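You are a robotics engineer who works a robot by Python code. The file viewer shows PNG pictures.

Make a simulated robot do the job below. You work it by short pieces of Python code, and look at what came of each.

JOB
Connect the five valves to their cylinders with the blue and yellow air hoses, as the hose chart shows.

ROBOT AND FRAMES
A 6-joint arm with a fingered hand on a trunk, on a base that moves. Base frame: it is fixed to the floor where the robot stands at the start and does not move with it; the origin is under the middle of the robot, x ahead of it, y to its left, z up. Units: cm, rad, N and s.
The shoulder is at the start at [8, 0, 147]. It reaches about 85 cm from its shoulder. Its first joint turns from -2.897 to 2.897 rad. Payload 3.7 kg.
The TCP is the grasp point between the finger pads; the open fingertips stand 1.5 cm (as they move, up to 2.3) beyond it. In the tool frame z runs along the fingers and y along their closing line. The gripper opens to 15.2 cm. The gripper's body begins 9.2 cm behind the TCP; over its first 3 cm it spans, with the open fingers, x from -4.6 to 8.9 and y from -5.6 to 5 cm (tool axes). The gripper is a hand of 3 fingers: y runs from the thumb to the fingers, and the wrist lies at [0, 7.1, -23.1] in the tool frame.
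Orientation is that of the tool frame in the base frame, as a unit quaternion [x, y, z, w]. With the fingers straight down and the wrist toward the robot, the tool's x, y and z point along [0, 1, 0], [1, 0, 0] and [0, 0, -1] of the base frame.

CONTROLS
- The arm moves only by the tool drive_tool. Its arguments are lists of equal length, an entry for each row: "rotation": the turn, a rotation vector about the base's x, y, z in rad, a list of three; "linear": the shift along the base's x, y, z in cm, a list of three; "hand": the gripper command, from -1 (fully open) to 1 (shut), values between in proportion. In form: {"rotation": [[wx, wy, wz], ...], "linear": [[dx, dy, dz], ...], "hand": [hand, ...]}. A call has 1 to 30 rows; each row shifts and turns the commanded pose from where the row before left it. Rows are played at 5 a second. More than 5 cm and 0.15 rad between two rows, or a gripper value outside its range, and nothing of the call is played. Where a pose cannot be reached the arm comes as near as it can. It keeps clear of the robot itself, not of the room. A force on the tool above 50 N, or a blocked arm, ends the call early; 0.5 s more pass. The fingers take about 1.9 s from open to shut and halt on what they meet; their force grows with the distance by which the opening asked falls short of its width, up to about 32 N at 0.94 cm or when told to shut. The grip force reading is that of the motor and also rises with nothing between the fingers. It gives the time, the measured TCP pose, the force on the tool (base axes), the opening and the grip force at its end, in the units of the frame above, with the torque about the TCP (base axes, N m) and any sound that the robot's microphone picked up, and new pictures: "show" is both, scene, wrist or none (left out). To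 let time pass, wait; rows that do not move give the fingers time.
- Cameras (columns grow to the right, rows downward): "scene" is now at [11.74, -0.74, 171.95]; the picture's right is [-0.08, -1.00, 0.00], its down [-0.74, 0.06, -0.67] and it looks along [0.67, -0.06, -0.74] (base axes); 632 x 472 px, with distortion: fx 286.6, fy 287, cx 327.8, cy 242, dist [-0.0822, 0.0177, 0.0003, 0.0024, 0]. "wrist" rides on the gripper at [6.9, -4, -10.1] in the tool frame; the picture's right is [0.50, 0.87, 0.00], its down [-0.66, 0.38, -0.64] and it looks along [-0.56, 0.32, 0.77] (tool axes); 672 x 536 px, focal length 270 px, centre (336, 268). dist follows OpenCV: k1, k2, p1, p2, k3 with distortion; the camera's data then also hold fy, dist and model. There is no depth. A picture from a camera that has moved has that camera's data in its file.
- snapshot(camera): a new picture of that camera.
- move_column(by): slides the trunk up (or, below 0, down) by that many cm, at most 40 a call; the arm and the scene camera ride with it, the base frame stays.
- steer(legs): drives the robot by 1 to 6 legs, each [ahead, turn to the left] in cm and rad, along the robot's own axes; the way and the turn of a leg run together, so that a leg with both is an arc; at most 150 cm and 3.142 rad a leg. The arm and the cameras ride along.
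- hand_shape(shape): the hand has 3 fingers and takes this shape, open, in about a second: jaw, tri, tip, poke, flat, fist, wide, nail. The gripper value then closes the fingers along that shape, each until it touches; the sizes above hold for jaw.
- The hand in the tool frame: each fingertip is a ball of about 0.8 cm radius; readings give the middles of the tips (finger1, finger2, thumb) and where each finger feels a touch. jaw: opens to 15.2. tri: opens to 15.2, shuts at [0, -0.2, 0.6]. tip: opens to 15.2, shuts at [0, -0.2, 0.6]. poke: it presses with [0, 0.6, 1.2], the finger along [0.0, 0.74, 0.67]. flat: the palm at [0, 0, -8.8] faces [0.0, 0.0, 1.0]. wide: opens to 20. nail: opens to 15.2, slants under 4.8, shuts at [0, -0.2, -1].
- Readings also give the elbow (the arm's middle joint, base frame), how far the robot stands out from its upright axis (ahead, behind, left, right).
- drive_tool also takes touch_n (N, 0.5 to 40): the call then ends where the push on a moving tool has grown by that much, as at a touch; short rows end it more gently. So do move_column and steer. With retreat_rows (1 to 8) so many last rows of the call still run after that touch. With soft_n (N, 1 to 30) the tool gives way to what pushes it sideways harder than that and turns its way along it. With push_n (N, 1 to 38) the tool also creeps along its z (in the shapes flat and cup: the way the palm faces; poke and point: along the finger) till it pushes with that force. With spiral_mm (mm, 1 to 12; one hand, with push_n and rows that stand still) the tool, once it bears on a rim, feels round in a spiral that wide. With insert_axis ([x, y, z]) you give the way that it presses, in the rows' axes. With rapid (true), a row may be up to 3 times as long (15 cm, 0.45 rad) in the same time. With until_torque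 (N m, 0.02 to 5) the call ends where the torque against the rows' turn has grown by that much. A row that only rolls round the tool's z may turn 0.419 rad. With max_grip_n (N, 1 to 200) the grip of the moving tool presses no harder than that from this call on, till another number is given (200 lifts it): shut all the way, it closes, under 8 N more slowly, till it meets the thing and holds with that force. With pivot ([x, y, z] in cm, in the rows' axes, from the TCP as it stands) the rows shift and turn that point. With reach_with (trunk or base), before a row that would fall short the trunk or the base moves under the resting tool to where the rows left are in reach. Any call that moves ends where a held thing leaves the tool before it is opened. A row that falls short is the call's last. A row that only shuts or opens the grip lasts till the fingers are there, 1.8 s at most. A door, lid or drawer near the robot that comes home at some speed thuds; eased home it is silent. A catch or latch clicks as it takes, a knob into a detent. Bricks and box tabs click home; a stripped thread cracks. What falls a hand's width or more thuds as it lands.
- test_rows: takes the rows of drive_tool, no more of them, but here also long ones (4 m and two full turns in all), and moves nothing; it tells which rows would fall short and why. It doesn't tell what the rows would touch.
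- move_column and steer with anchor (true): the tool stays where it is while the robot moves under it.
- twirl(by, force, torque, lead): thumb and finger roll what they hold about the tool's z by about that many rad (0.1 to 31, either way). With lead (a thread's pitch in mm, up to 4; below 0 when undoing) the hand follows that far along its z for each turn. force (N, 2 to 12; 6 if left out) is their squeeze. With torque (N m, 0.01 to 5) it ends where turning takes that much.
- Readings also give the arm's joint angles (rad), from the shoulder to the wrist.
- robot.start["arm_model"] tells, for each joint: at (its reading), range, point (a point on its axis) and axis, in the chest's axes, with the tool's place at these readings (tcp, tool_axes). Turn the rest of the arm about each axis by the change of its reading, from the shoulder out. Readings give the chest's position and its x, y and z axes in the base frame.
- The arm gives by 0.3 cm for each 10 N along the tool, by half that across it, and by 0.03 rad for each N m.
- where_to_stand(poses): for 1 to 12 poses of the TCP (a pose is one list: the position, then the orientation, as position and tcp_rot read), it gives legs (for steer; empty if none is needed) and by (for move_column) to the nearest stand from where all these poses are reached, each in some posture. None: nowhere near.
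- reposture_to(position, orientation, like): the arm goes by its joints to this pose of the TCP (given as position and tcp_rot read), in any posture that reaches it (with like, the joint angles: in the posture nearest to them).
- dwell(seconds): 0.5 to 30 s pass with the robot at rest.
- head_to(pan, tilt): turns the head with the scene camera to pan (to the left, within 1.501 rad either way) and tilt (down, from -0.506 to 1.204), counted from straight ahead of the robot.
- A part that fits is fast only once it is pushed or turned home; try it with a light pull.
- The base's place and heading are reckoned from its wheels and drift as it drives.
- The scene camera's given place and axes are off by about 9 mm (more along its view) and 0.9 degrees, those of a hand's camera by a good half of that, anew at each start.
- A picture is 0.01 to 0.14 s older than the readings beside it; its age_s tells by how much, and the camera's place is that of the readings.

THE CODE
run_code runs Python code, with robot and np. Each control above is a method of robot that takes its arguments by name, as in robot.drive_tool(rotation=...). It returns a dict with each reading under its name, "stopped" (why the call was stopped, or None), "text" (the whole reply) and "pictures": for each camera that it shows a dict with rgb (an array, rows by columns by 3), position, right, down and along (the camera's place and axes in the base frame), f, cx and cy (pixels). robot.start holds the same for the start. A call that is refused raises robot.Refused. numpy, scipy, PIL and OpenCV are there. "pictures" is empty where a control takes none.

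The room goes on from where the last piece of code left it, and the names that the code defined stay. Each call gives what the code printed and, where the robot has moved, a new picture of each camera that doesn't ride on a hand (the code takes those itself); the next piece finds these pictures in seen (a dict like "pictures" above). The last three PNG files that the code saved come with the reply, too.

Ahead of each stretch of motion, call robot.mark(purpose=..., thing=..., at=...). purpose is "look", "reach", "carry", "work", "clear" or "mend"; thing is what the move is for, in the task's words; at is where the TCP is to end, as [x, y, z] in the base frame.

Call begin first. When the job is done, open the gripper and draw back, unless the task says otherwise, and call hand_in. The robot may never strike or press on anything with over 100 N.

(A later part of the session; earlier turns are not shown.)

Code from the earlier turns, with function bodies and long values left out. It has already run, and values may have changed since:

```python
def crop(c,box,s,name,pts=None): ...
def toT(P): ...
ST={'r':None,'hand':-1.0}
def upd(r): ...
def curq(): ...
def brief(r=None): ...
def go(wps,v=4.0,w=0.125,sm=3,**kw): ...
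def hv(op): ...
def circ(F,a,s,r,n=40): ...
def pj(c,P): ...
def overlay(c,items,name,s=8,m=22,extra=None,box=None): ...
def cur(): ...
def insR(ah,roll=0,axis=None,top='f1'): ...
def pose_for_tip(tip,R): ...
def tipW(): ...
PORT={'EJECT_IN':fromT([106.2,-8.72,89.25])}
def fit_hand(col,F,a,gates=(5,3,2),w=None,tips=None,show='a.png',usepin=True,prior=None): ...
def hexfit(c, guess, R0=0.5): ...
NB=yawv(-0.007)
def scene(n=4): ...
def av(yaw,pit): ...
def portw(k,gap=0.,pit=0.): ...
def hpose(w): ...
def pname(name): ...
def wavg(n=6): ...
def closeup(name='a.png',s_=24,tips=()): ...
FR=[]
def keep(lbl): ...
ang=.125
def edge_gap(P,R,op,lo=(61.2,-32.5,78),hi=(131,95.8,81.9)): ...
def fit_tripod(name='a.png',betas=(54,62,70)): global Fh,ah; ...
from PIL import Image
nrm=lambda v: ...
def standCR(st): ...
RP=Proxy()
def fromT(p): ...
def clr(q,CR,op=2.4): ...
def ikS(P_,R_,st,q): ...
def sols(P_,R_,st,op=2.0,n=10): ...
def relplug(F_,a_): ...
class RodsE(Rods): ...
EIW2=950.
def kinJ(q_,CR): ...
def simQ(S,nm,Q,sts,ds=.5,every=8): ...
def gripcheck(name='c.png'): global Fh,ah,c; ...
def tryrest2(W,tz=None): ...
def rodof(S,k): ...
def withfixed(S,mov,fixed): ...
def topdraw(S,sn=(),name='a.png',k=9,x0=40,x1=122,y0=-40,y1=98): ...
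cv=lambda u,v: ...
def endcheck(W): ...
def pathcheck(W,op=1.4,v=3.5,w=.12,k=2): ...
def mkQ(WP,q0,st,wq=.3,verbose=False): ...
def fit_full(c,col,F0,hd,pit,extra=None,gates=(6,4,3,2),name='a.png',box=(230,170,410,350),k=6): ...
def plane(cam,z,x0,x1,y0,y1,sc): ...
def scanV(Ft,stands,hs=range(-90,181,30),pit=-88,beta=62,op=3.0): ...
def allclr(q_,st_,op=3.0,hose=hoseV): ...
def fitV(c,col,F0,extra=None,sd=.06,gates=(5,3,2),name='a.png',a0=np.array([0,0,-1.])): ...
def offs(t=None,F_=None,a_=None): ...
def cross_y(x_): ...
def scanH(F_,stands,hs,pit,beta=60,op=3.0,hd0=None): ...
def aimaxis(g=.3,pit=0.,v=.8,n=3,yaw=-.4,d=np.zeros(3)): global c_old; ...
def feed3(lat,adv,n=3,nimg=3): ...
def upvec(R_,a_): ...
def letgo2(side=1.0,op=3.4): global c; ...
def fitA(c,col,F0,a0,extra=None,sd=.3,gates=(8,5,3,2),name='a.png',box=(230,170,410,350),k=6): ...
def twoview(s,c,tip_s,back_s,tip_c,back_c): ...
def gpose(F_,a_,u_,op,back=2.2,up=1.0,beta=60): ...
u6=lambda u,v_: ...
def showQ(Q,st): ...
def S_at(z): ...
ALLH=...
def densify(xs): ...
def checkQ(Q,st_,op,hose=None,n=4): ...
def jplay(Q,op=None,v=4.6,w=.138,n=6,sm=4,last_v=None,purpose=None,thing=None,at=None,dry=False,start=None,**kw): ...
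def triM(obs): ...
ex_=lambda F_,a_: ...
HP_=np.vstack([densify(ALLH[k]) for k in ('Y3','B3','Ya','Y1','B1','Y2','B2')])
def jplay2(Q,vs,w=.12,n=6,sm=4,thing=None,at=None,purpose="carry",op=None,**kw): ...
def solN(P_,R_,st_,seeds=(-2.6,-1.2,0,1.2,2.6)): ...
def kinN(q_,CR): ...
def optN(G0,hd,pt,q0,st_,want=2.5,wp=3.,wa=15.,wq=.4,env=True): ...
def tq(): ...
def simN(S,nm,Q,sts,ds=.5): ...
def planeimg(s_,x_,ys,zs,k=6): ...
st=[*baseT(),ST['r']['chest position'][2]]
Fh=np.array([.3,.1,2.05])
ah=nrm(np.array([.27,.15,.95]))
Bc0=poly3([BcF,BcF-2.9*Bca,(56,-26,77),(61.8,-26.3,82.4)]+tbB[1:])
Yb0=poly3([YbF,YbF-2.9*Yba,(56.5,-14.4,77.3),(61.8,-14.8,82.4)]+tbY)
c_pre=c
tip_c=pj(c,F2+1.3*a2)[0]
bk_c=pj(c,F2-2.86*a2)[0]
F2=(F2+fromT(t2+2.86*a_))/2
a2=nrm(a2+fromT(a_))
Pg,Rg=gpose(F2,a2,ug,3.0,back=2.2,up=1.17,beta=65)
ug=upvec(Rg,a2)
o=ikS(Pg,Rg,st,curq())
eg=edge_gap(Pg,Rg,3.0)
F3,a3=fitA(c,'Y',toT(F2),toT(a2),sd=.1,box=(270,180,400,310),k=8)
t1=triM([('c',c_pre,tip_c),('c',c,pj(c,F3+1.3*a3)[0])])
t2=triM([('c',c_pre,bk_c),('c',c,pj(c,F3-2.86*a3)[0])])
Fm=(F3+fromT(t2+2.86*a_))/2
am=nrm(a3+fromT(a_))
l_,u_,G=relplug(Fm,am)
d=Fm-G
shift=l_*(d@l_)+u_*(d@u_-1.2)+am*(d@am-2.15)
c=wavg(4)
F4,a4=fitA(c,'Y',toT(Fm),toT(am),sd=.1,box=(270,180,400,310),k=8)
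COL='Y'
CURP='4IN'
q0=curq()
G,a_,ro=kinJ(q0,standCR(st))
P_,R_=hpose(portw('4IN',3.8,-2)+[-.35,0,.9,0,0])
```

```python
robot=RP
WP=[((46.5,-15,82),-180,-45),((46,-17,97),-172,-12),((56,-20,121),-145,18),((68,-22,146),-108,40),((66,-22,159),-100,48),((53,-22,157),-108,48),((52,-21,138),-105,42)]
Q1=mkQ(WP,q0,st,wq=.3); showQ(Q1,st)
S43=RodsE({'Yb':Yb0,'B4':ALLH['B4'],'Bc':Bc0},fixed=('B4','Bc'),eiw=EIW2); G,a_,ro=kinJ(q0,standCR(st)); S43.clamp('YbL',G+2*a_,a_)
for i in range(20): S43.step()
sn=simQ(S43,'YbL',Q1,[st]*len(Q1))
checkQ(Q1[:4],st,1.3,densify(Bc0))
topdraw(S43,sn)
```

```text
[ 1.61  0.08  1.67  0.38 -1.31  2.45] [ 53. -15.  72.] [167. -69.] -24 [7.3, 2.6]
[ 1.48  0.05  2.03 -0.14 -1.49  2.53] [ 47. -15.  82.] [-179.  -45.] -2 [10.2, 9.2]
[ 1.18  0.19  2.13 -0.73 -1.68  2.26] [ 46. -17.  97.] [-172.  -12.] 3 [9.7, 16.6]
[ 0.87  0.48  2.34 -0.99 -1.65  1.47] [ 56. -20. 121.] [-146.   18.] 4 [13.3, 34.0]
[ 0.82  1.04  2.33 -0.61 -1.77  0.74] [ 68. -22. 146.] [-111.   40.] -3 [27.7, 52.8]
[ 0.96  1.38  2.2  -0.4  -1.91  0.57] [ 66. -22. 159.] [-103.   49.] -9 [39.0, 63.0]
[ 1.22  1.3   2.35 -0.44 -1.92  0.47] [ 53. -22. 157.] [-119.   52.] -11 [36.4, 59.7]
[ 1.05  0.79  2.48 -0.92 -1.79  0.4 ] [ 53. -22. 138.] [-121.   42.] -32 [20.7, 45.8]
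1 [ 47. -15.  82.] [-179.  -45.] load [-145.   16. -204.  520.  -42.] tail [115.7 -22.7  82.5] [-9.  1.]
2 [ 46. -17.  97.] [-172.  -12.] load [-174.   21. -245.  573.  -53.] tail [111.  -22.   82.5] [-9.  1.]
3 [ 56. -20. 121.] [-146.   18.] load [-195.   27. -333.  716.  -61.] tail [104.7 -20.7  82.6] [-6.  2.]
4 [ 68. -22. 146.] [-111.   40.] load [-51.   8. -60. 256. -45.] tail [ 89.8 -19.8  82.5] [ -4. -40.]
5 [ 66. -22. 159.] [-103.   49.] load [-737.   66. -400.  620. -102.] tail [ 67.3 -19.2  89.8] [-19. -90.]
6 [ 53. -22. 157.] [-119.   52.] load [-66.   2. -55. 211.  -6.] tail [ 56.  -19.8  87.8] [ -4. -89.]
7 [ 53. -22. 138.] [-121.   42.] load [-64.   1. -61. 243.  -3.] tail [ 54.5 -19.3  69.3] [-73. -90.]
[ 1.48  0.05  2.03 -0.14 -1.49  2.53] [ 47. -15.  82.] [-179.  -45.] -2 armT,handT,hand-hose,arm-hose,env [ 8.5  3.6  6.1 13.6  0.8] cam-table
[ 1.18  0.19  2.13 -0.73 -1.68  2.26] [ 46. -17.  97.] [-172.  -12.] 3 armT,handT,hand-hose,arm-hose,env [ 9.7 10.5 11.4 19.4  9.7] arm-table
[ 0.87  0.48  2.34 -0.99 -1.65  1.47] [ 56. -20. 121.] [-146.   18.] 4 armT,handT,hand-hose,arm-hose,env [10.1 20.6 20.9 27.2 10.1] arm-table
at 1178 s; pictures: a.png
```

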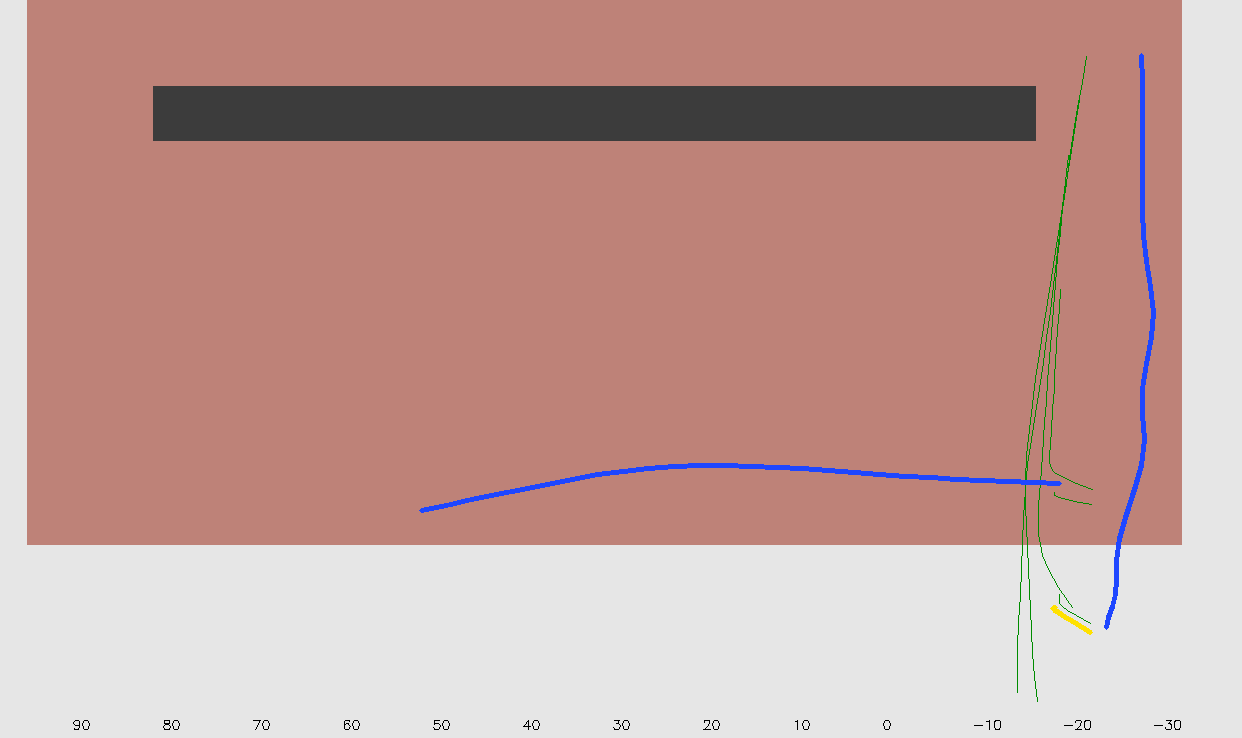

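```python
robot=RP
WP=[((46.5,-15,82),-180,-45),((46,-17,97),-172,-12),((57,-20,121),-145,18),((74,-21,144),-100,40),((76,-20,160),-85,48),((55,-21,159),-108,50),((52,-21,138),-112,42)]
Q1=mkQ(WP,q0,st,wq=.3); showQ(Q1,st)
S43=RodsE({'Yb':Yb0,'B4':ALLH['B4'],'Bc':Bc0},fixed=('B4','Bc'),eiw=EIW2); G,a_,ro=kinJ(q0,standCR(st)); S43.clamp('YbL',G+2*a_,a_)
for i in range(20): S43.step()
sn=simQ(S43,'YbL',Q1,[st]*len(Q1))
WP=[((66,-18,129),-85,38),((81,-7,120),-40,30),((90,13,108),-5,18),((95,23.5,96),0,4)]
Q2=mkQ(WP,Q1[-1],st,wq=.3)
Pe,Re=hpose(portw('4IN',3.8,-1)+[-.35,0,1.3,0,0]); qe=ikS(Pe,Re,st,Q2[-1]); Q2.append(qe[0]); showQ(Q2,st)
S44=withfixed(S43,['Yb'],{k:ALLH[k] for k in ('B4','Y1','B1','Y2','B2')})
sn2=simQ(S44,'YbL',Q2,[st]*len(Q2))
checkQ(Q2,st,1.3,HP_)
topdraw(S44,sn2)
```

```text
[ 1.61  0.08  1.67  0.38 -1.31  2.45] [ 53. -15.  72.] [167. -69.] -24 [7.3, 2.6]
[ 1.48  0.05  2.03 -0.14 -1.49  2.53] [ 47. -15.  82.] [-179.  -45.] -2 [10.2, 9.2]
[ 1.18  0.19  2.13 -0.73 -1.68  2.26] [ 46. -17.  97.] [-172.  -12.] 3 [9.7, 16.6]
[ 0.85  0.48  2.32 -1.01 -1.64  1.49] [ 57. -20. 121.] [-146.   19.] 5 [13.4, 34.0]
[ 0.73  0.97  2.31 -0.57 -1.7   0.79] [ 74. -21. 144.] [-104.   40.] -4 [25.6, 50.7]
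[ 0.81  1.39  2.11 -0.28 -1.83  0.66] [ 76. -20. 160.] [-90.  49.] -6 [39.3, 63.8]
[ 1.15  1.36  2.32 -0.47 -1.92  0.46] [ 55. -21. 159.] [-118.   53.] -9 [38.4, 61.4]
[ 1.05  0.79  2.48 -0.91 -1.78  0.48] [ 52. -22. 138.] [-125.   42.] -26 [20.6, 45.8]
1 [ 47. -15.  82.] [-179.  -45.] load [-145.   16. -204.  520.  -42.] tail [115.7 -22.7  82.5] [-9.  1.]
2 [ 46. -17.  97.] [-172.  -12.] load [-174.   21. -245.  573.  -53.] tail [111.  -22.   82.5] [-9.  1.]
3 [ 57. -20. 121.] [-146.   19.] load [-190.   25. -332.  718.  -57.] tail [105.5 -20.9  82.6] [-7.  2.]
4 [ 74. -21. 144.] [-104.   40.] load [-49.   7. -59. 254. -44.] tail [ 98.  -20.   82.5] [ -7. -30.]
5 [ 76. -20. 160.] [-90.  49.] load [-500.    6. -302.  533.  -31.] tail [ 76.3 -17.2  90.8] [-71. -90.]
6 [ 55. -21. 159.] [-118.   53.] load [-67.   2. -55. 212.  -7.] tail [ 57.9 -18.9  89.8] [ -5. -89.]
7 [ 52. -22. 138.] [-125.   42.] load [-65.   1. -61. 244.  -3.] tail [ 54.8 -19.1  69.3] [-53. -90.]
[ 1.05  0.79  2.48 -0.91 -1.78  0.48] [ 52. -22. 138.] [-125.   42.] -26 [20.6, 45.8]
[ 0.71  0.47  2.48 -0.91 -1.63  0.62] [ 67. -19. 129.] [-100.   40.] -36 [13.3, 37.1]
[ 0.75 -0.08  2.48  0.23 -0.83  0.47] [ 83.  -8. 119.] [-52.  48.] -20 [10.3, 23.5]
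[ 0.68 -0.11  2.48  1.03 -1.5   0.39] [ 90.  13. 108.] [-7. 20.] -3 [10.4, 20.6]
[ 0.27 -0.11  2.21  0.83 -1.35  0.51] [95. 24. 96.] [1. 5.] 1 [9.1, 11.4]
[ 0.16 -0.03  1.88  0.76 -1.16  0.47] [99. 25. 87.] [-0. -1.] 0 [7.0, 3.4]
1 [ 67. -19. 129.] [-100.   40.] load [-54.  -7. -63. 254.  32.] tail [ 60.3 -16.5  60.5] [-160.  -89.]
2 [ 83.  -8. 119.] [-52.  48.] load [-53. -22. -61. 250. 110.] tail [ 58.6 -15.   56.3] [-152.  -88.]
3 [ 90.  13. 108.] [-7. 20.] load [-50. -36. -48. 176. 171.] tail [57.8 -8.4 56.7] [-134.  -86.]
4 [95. 24. 96.] [1. 5.] load [-44. -29. -45. 163. 148.] tail [56.9 -2.7 57.1] [-139.  -86.]
5 [99. 25. 87.] [-0. -1.] load [-52. -36. -40. 142. 164.] tail [55.8 -0.2 58.2] [-144.  -85.]
[ 0.71  0.47  2.48 -0.91 -1.63  0.62] [ 67. -19. 129.] [-100.   40.] -36 armT,handT,hand-hose,arm-hose,env [13.3 37.1 25.9 13.6 13.3] arm-table
[ 0.75 -0.08  2.48  0.23 -0.83  0.47] [ 83.  -8. 119.] [-52.  48.] -20 armT,handT,hand-hose,arm-hose,env [ 9.1 23.5 13.9 14.9  9.1] arm-table
[ 0.68 -0.11  2.48  1.03 -1.5   0.39] [ 90.  13. 108.] [-7. 20.] -3 armT,handT,hand-hose,arm-hose,env [10.3 20.6  5.6 14.1 10.3] arm-table
[ 0.27 -0.11  2.21  0.83 -1.35  0.51] [95. 24. 96.] [1. 5.] 1 armT,handT,hand-hose,arm-hose,env [ 9.1 11.4  4.  12.3  6.3] hand-cyl
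[ 0.16 -0.03  1.88  0.76 -1.16  0.47] [99. 25. 87.] [-0. -1.] 0 armT,handT,hand-hose,arm-hose,env [ 7.   3.4 -0.5  6.4  2.3] hand-cyl
at 1178 s; pictures: a.png
```

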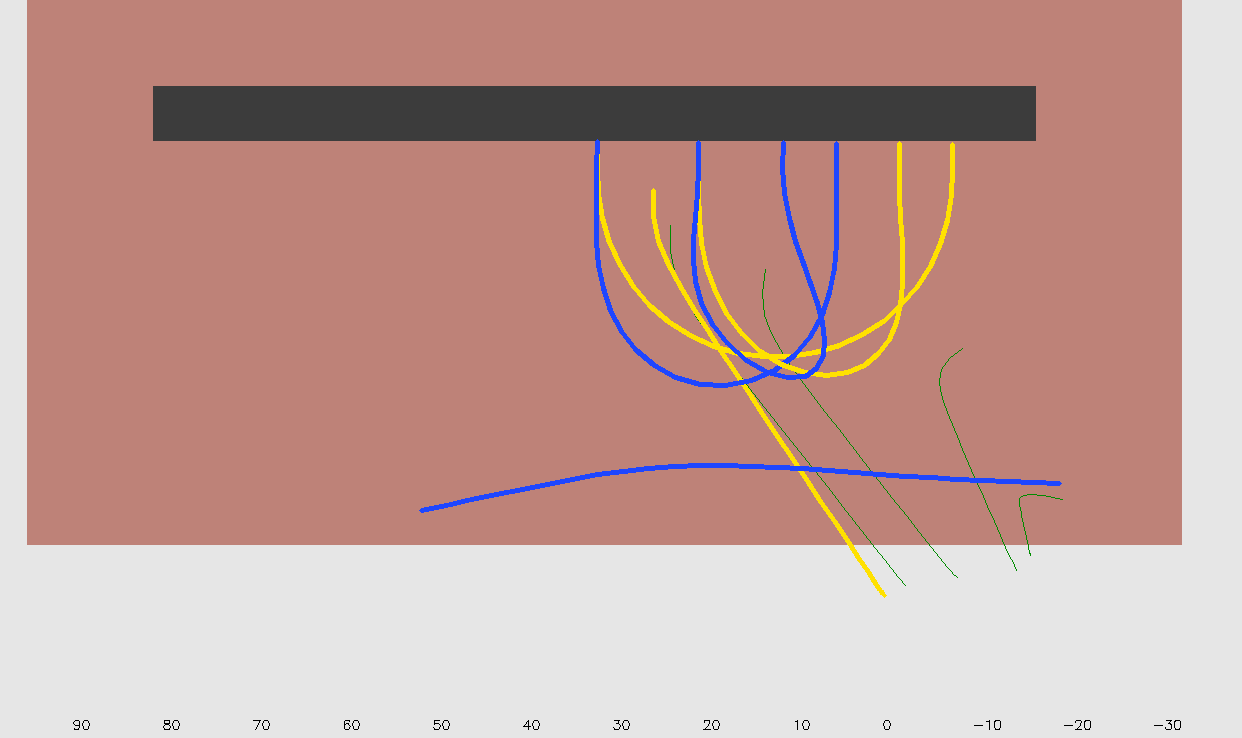

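```python
robot=RP
AT=hpose(portw('4IN',-1.3))[0]
def minrad(): t=np.array(ST['r']['fingertips']); return np.hypot(t[:,0],t[:,1]).min()
r=jplay2(Q1[:4],[2.2,3.2,4],thing=pname('4IN'),at=AT); tq()
if not r['stopped'] and minrad()>1.0:
    r=jplay2([curq()]+Q1[4:],[3.8,2.6,2.8,3.],thing=pname('4IN'),at=AT); tq()
gripcheck(); print(offs())
```

```text
rows 21
t 1183.1 stop None P [50.914, -32.162, 121.06] F [0.11, -0.7, 0.7] w 2.1 ff 14.3 q [0.841, 0.482, 0.0, 2.323, -1.018, -1.644, 1.491] chest z 128.23
   fingertips [[1.1, 0.55, 0.29], [-1.04, 0.59, 0.31], [0.02, -1.44, 0.38]]
   touch [[0.73, 0.35, 0.52], [-0.52, 0.27, 0.25], [0.18, -0.84, 0.28]]
   joints allow a turn about the tool's z of [1.222, -0.524]
rad [1.23 1.2  1.44] dir [[-0.37, -0.2, 0.23], [0.52, -0.32, -0.06], [0.16, 0.6, -0.1]] ff 14.3
rows 32
t 1190.8 stop None P [45.993, -32.849, 138.09] F [-0.19, -0.4, -0.5] w 2.05 ff 13.9 q [1.051, 0.798, 0.0, 2.478, -0.909, -1.78, 0.482] chest z 128.18
   fingertips [[1.1, 0.55, 0.29], [-1.04, 0.59, 0.31], [0.02, -1.44, 0.38]]
   touch [[0.74, 0.24, 0.37], [-0.55, 0.28, 0.31], [0.06, -0.83, 0.27]]
   joints allow a turn about the tool's z of [0.524, -3.84]
rad [1.23 1.2  1.44] dir [[-0.36, -0.31, 0.08], [0.49, -0.31, 0.0], [0.04, 0.61, -0.11]] ff 13.9
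inhand F [0.34 0.06 2.02] a [0.15 0.1  0.98] beta 79.5 lat -0.9 d [1.21 1.32 1.32] back [1.54 1.83 1.82] n 38 16 rms 0.26
d23 2.29 offset(touch) 0.31 offset(fit) 0.66 top 1.23 True
[0.66 0.58 0.68]
at 1191 s; pictures: scene, c.png, a.png
```

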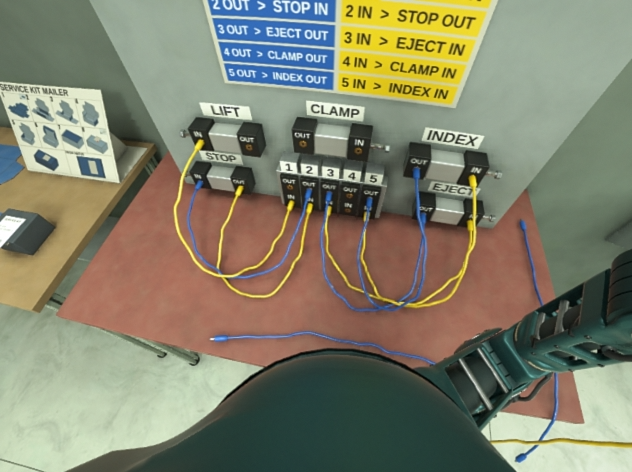

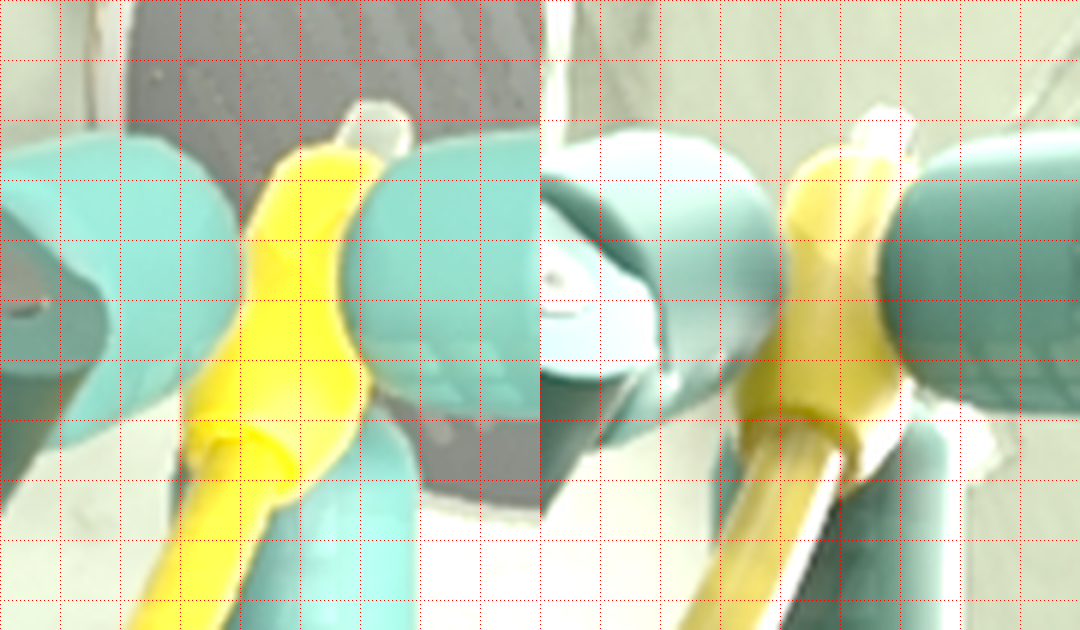

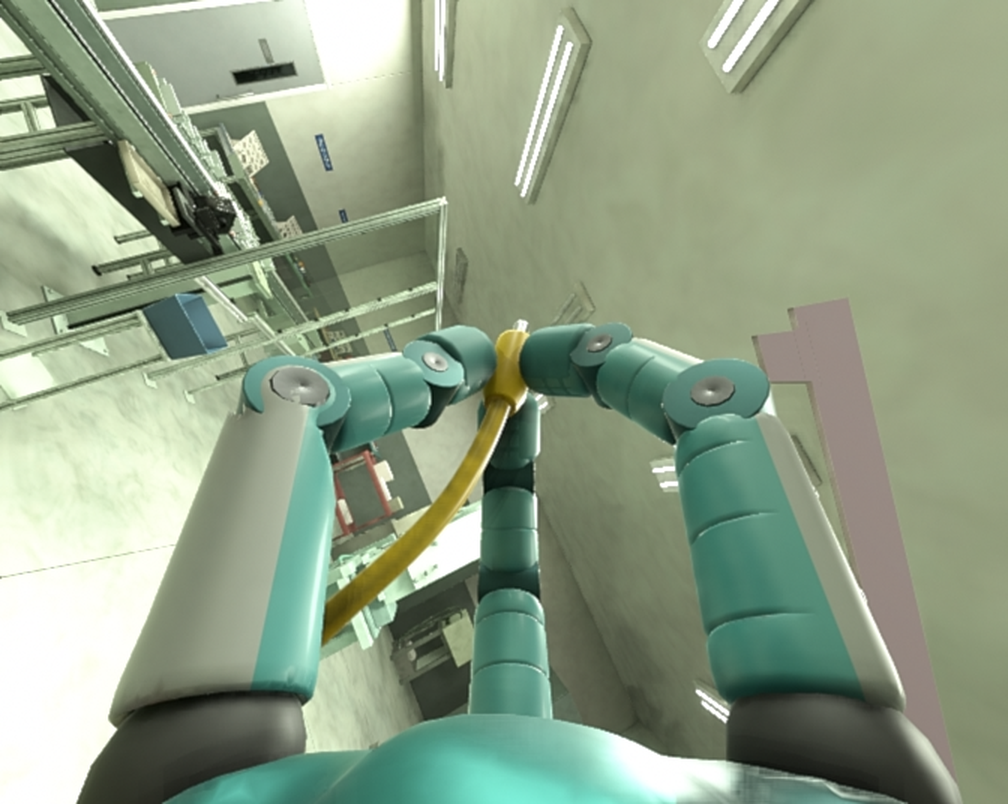

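```python
robot=RP
Pe,Re=hpose(portw('4IN',3.8,-4)+[-.35,0,1.3,0,0]); qe=ikS(Pe,Re,st,Q2[-2]); Q2[-1]=qe[0]; Q2[0]=curq()
checkQ(Q2,st,1.3,HP_); assert min(clr(qe[0],standCR(st),1.3).values())>1.5
r=jplay2(Q2,[3.2,3.5,3.5,3.,1.8],w=.125,thing=pname('4IN'),at=AT); tq()
hole=PORT['4IN']-.35*NB
c=wavg(5); Fh,ah=fit_hand(COL,Fh,ah,show=None,gates=(5,3,2),prior=.25); hole=hexfit(c,hole,.9); P,R=cur(); print('hole',toT(hole),toT(hole-PORT['4IN']),'tip-hole',toT(tipW()-hole),'axis',toT(R@ah)); keep('look')
overlay(c,[(P+R@Fh,R@ah)],'a.png',8,box=(290,150,415,290),extra=[circ(hole,NB,0,.31),circ(hole,NB,0,.45)])
Image.fromarray(c['rgb']).resize((1008,804),Image.LANCZOS).save('b.png')
```

```text
[ 0.71  0.47  2.48 -0.91 -1.63  0.62] [ 67. -19. 129.] [-104.   35.] -33 armT,handT,hand-hose,arm-hose,env [13.3 37.1 25.9 13.6 13.3] arm-table
[ 0.75 -0.08  2.48  0.23 -0.83  0.47] [ 82.  -8. 119.] [-53.  42.] -18 armT,handT,hand-hose,arm-hose,env [ 9.1 23.5 13.9 14.9  9.1] arm-table
[ 0.68 -0.11  2.48  1.03 -1.5   0.39] [ 90.  13. 108.] [-6. 14.] -3 armT,handT,hand-hose,arm-hose,env [10.3 20.6  5.6 14.1 10.3] arm-table
[ 0.27 -0.11  2.21  0.83 -1.35  0.51] [95. 24. 96.] [ 1. -1.] 1 armT,handT,hand-hose,arm-hose,env [ 9.1 11.4  4.  12.3  6.3] hand-cyl
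[ 0.15 -0.05  1.87  0.77 -1.09  0.43] [99. 25. 88.] [-0. -4.] 0 armT,handT,hand-hose,arm-hose,env [ 6.7  3.5 -0.5  5.9  2.3] hand-cyl
rows 38
t 1203.0 stop None P [101.789, 2.197, 87.7] F [-0.09, -0.4, -0.7] w 1.82 ff 9.6 q [0.143, -0.054, 0.0, 1.869, 0.773, -1.077, 0.422] chest z 128.18
   fingertips [[1.11, 0.72, 0.38], [-0.97, 0.52, 0.44], [0.0, -1.31, 0.37]]
   touch [[0.64, 0.32, 0.37], [-0.54, 0.29, 0.31], [0.08, -0.81, 0.35]]
   joints allow a turn about the tool's z of [1.745, -4.014]
rad [1.32 1.1  1.31] dir [[-0.47, -0.4, -0.01], [0.43, -0.23, -0.13], [0.08, 0.5, -0.02]] ff 9.6
inhand F [ 0.34 -0.02  2.13] a [0.14 0.04 0.99] beta 81.9 lat 2.0 d [1.29 1.23 1.22] back [1.59 1.83 1.84] n 57 18 rms 0.33
hole [105.95  25.18  86.07] [-0.35 -0.12  0.08] tip-hole [-3.91  0.42  1.32] axis [ 0.99  0.05 -0.1 ]
at 1203 s; pictures: scene, a.png, b.png
```

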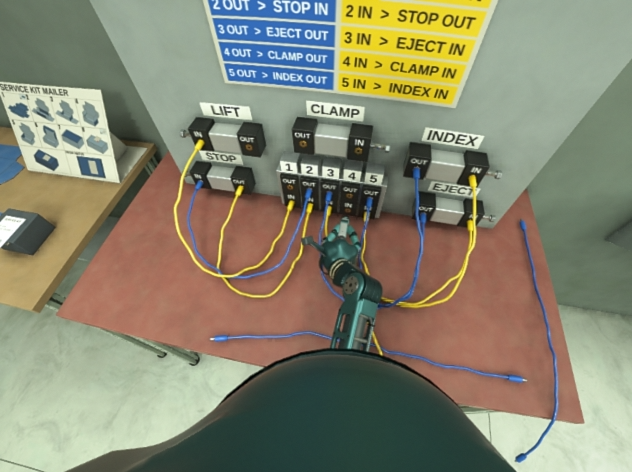

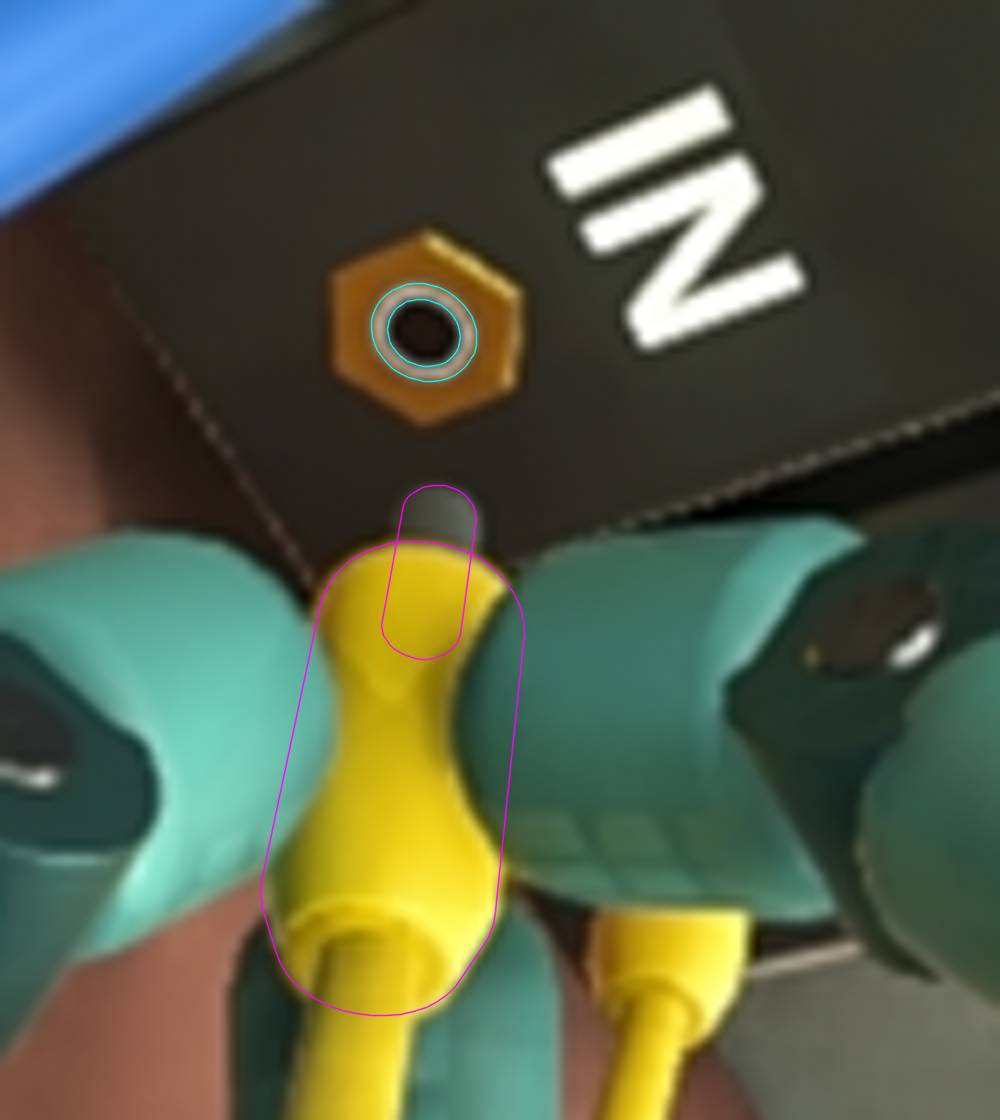

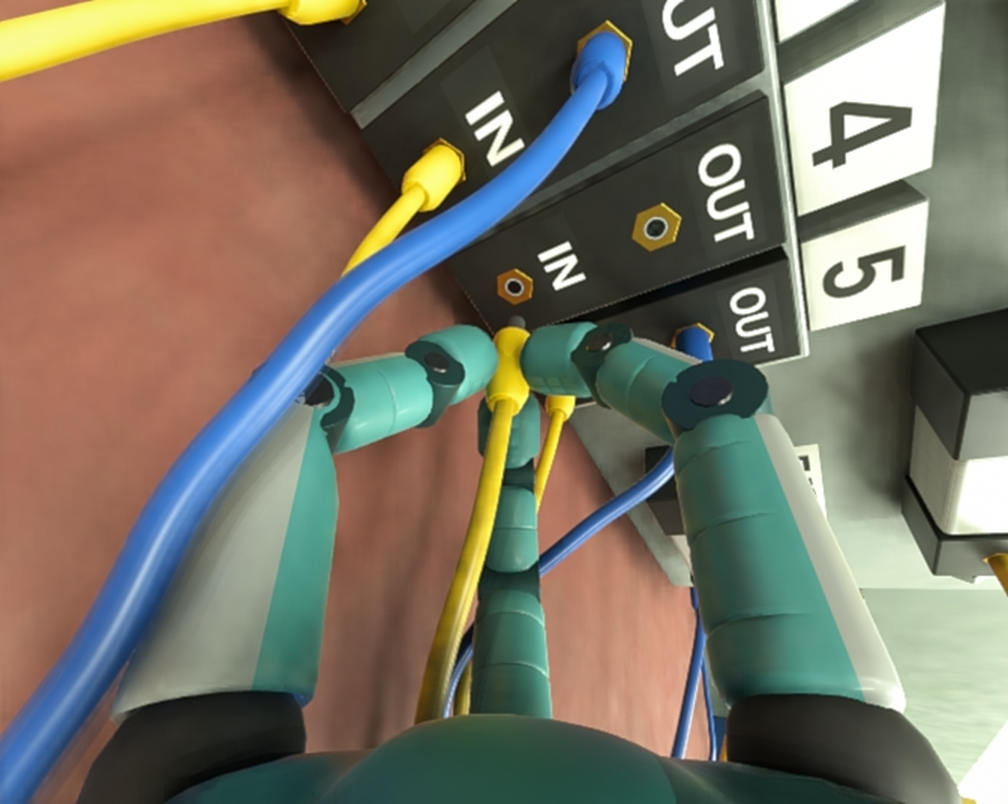

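```python
robot=RP
Ri=insR(ah,0.,fromT(av(-.4,-4))); o=ikS(pose_for_tip(hole+1.3*NB,Ri),Ri,st,curq()); print(o,allclr(o[0],st,1.3,HP_))
ST['hand']=1.
robot.mark(purpose="carry",thing=pname('4IN'),at=pose_for_tip(hole+1.3*NB,Ri).tolist())
aimaxis(.3,-4); tq()
```

```text
(array([ 0.1 ,  0.07,  1.65,  0.77, -0.92,  0.39]), np.float64(0.0), 'hand-cyl', np.float64(-2.7)) (np.float64(5.2), np.float64(1.8), np.float64(-0.1), np.float64(3.0))
t 1205.0 stop None P [105.224, 1.164, 86.3] F [-1.61, 0.58, 1.1] w 1.49 ff 13.6 q [0.106, 0.026, 0.0, 1.705, 0.761, -0.939, 0.407] chest z 128.19
   fingertips [[1.08, 0.7, 0.36], [-0.97, 0.52, 0.44], [-0.04, -1.33, 0.54]]
   touch [[0.68, 0.35, 0.52], [-0.41, 0.31, 0.41], [0.05, -0.76, 0.5]]
   joints allow a turn about the tool's z of [1.571, -4.189]
inhand F [ 0.39 -0.01  2.12] a [0.13 0.04 0.99] beta 82.3 lat 1.8 d [1.2  1.28 1.28] back [1.63 1.83 1.68] n 0 0 rms None
t 1205.0 hole [105.95  25.16  86.05] px [346.06 209.36] tip-hole [-0.4   0.05  0.03] px [-1.04  3.49] axis [ 1.   -0.01 -0.08] F [-1.7  0.2  1.1]
d23 2.07 offset(touch) 0.37 offset(fit) 0.75 top 1.29 True
[0.75 0.42 0.69]
rad [1.29 1.1  1.33] dir [[-0.4, -0.35, 0.16], [0.56, -0.21, -0.03], [0.09, 0.57, -0.04]] ff 13.6
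at 1205 s; pictures: scene, a.png
```

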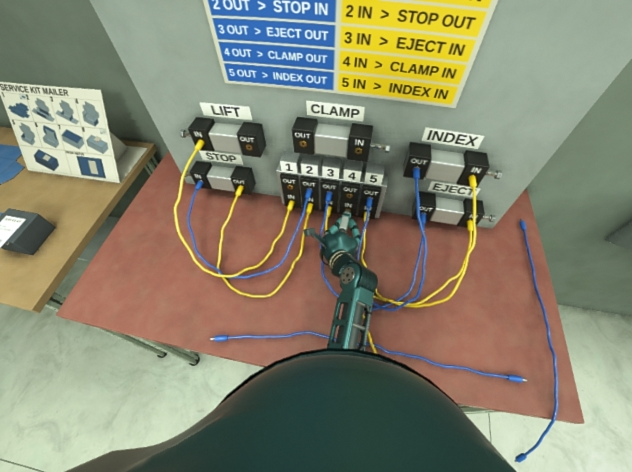

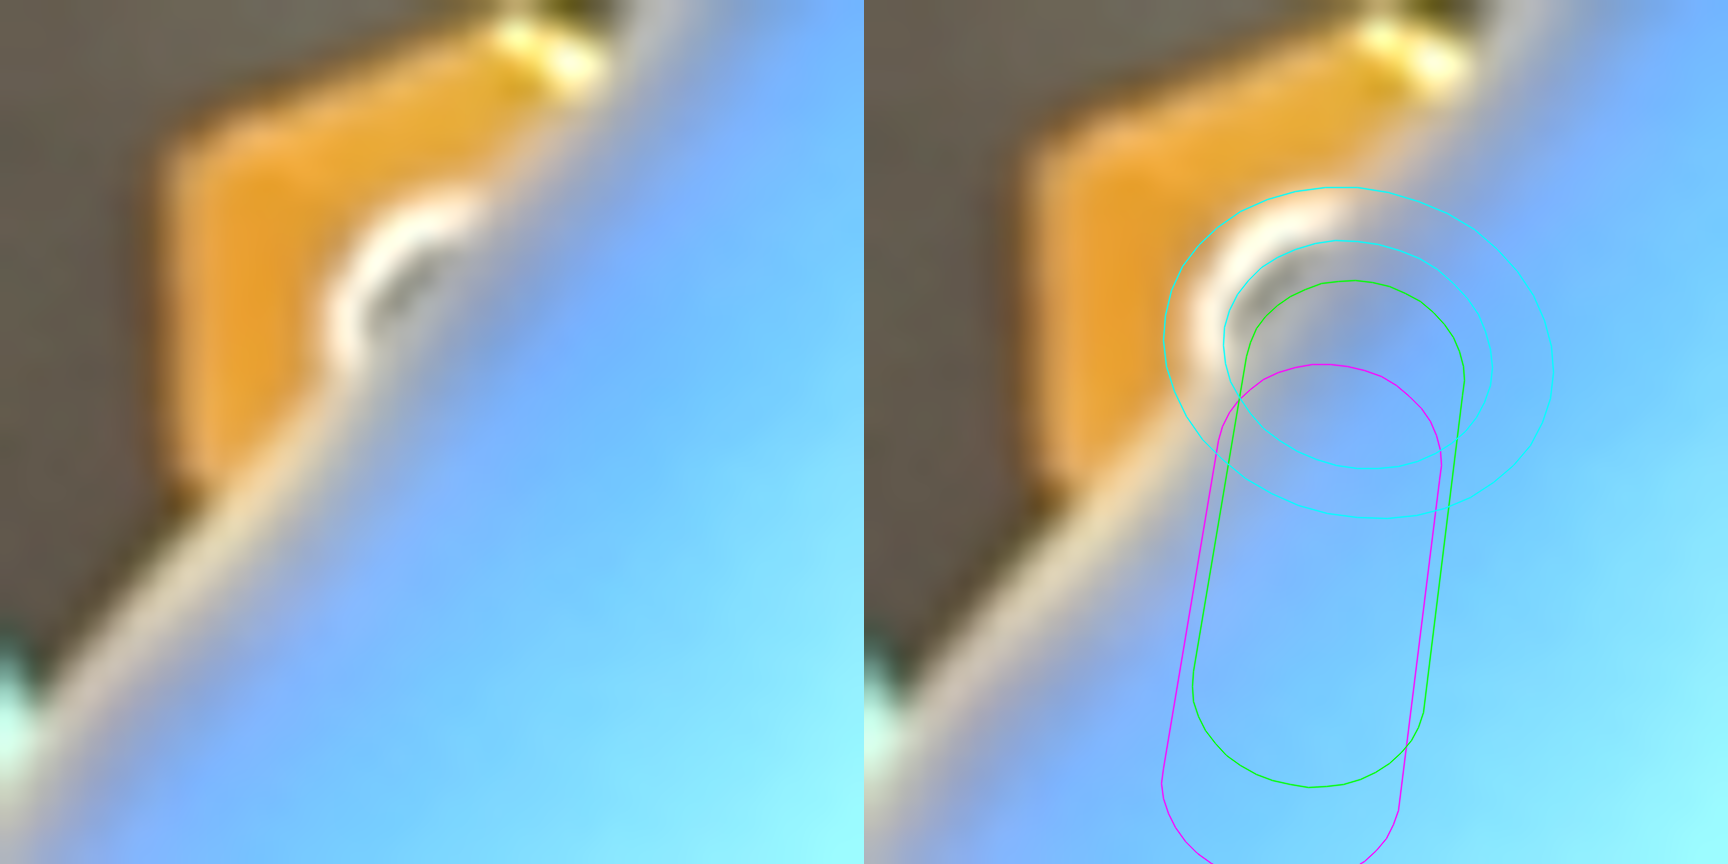

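```python
robot=RP
Image.fromarray(c['rgb']).resize((1344,1072),Image.LANCZOS).save('a.png')
s=scene(6); crop(s,(280,170,410,330),7,'b.png'); print(ST['r']['torque'])
```

```text
[-0.0, 0.04, 0.1]
at 1209 s; pictures: a.png, b.png
```

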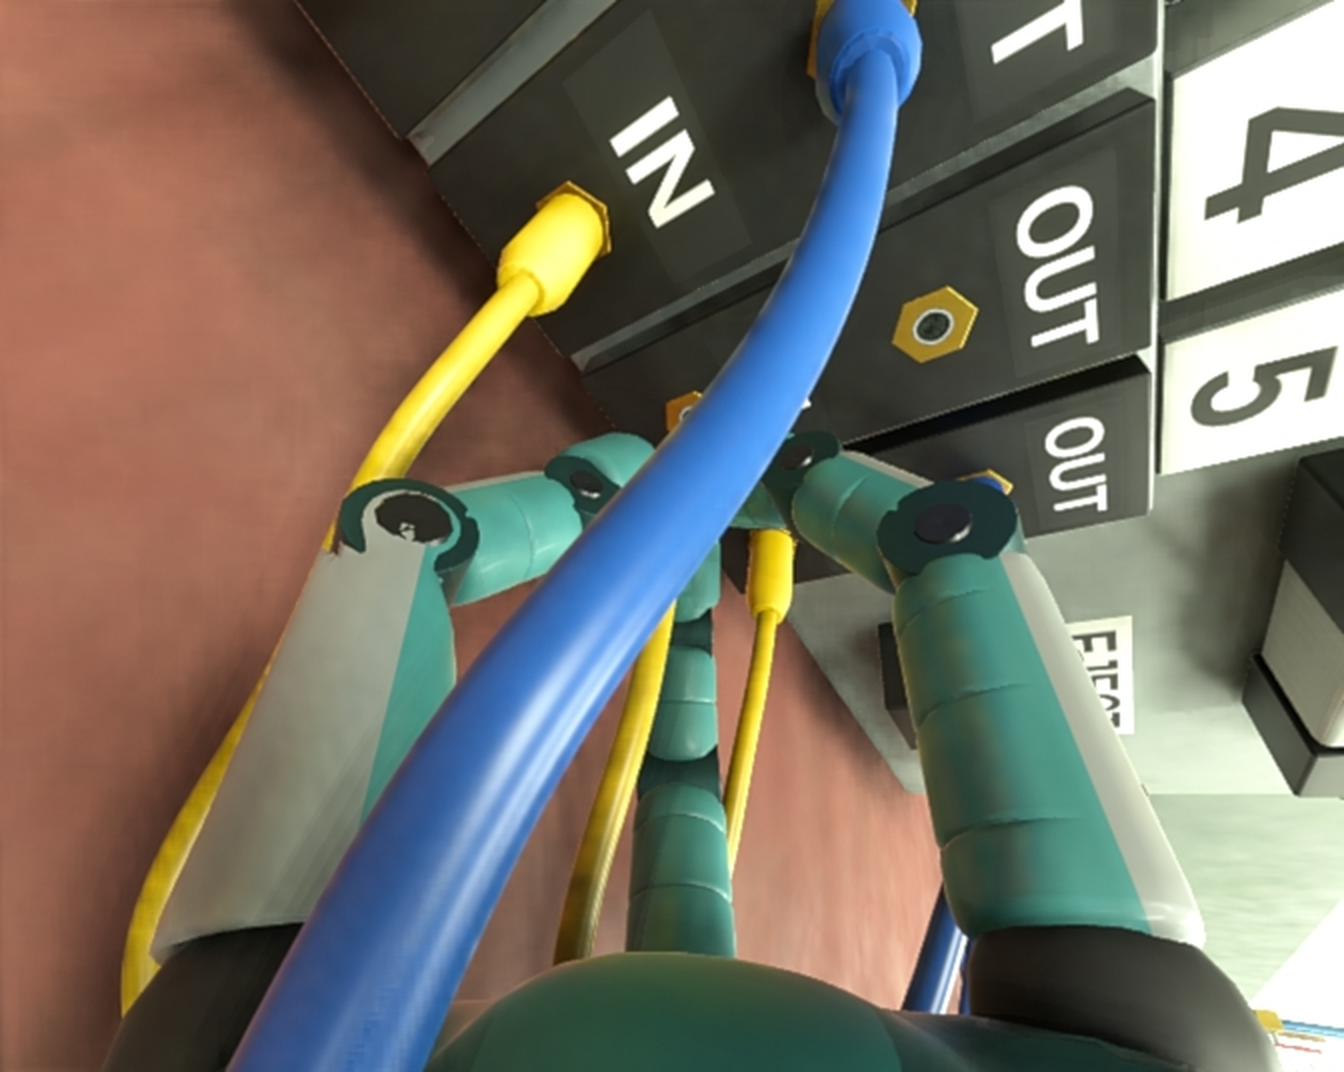

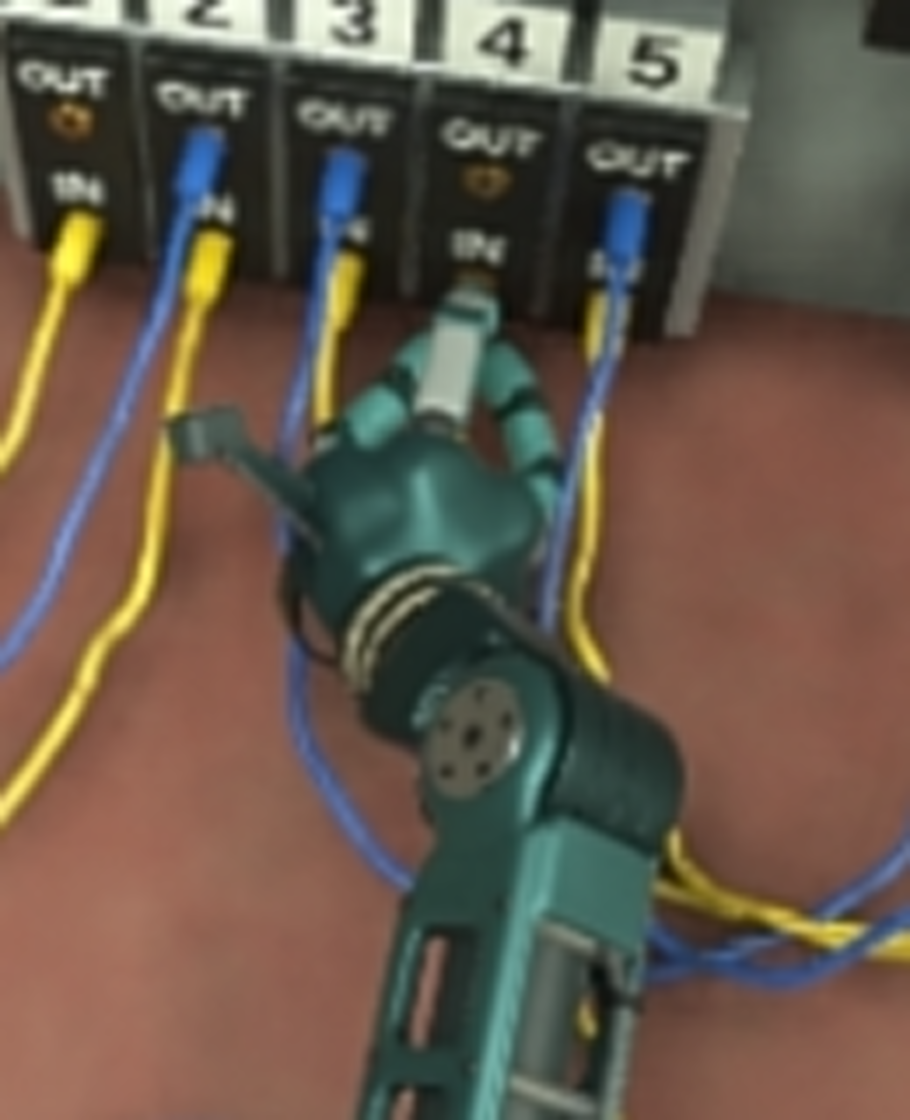

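```python
robot=RP
cl=FR[-2]['c'] if FR[-2]['lbl']=='look' else None; ca=FR[-1]['c']; h0=ST['hand']; ST['hand']=0.
for dx in (-.8,-.5,-.35,-.2,0.1):
    g=PORT['4OUT']+dx*NB; print(dx,[toT(hexfit(cc,g,.9)-PORT['4OUT']).round(2) for cc in (cl,ca)])
ST['hand']=h0
print('earlier aims (tip-hole)')
for f_ in FR:
    if f_['lbl'] in('aim',):
        P_,R_=f_['pose']; print(f_['r']['time'],toT(P_+R_@(f_['Fh']+1.3*f_['ah'])-f_['hole']).round(2))
print(FR[-2]['Fh'],FR[-2]['ah'],Fh,ah); P,R=cur(); print(toT(P+R@(FR[-2]['Fh']+1.3*FR[-2]['ah'])-hole).round(2))
```

```text
-0.8 [array([-0.8 ,  0.05,  0.1 ]), array([-0.8 ,  0.09,  0.  ])]
-0.5 [array([-0.5 , -0.08,  0.08]), array([-0.5 , -0.08,  0.02])]
-0.35 [array([-0.35, -0.14,  0.06]), array([-0.35, -0.16,  0.02])]
-0.2 [array([-0.2 , -0.2 ,  0.04]), array([-0.2 , -0.24,  0.02])]
0.1 [array([ 0.1 , -0.32,  0.02]), array([ 0.1 , -0.4 ,  0.02])]
earlier aims (tip-hole)
195.0 [-0.23  0.19  0.28]
221.6 [-0.21  0.17  0.19]
262.0 [-0.08  0.13 -0.07]
289.9 [-0.38  0.17  0.14]
314.5 [-0.39  0.09  0.2 ]
381.1 [-0.29  0.12  0.09]
427.9 [-0.2   0.1   0.09]
462.6 [-0.25  0.24  0.03]
500.3 [-0.34  0.21  0.09]
535.9 [-0.36  0.01 -0.03]
989.0 [-0.31 -0.23 -0.17]
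1017.9 [-0.69 -0.06 -0.12]
1205.0 [-0.4   0.05  0.03]
[ 0.34 -0.02  2.13] [0.14 0.04 0.99] [ 0.39 -0.01  2.12] [0.13 0.04 0.99]
[-0.41  0.04 -0.  ]
at 1209 s; pictures: none, as the robot has not moved
```

```python
robot=RP
hole=hole+fromT([-.08,.04,0]); Fh,ah=FR[-2]['Fh'].copy(),FR[-2]['ah'].copy()
robot.mark(purpose="work",thing="feed in: "+pname(CURP),at=(cur()[0]+1.6*NB).tolist())
lin=[(.55/3*NB).tolist()]*3+[[0,0,0]]*2
r=upd(robot.drive_tool(rotation=[[0,0,0]]*5,linear=lin,hand=[1.]*5)); brief(); tq()
c=wavg(4); P,R=cur(); print('tip-hole',toT(tipW()-hole),'F',toT(np.array(r['mean force']))); closeup('a.png',tips=[hole])
```

```text
t 1209.9 stop None P [105.626, 0.999, 86.48] F [-3.31, 0.85, 1.7] w 1.49 ff 13.7 q [0.106, 0.044, 0.0, 1.688, 0.763, -0.939, 0.405] chest z 128.19
   mean force [-2.77, 0.44, 1.17]
   fingertips [[1.08, 0.7, 0.36], [-0.97, 0.52, 0.44], [-0.04, -1.33, 0.54]]
   touch [[0.67, 0.26, 0.48], [-0.52, 0.29, 0.42], [0.14, -0.86, 0.52]]
   joints allow a turn about the tool's z of [1.571, -4.189]
rad [1.29 1.1  1.33] dir [[-0.41, -0.44, 0.12], [0.45, -0.23, -0.02], [0.18, 0.47, -0.02]] ff 13.7
tip-hole [ 0.18 -0.02  0.15] F [-2.8  -0.2   1.17]
at 1210 s; pictures: scene, a.png
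```

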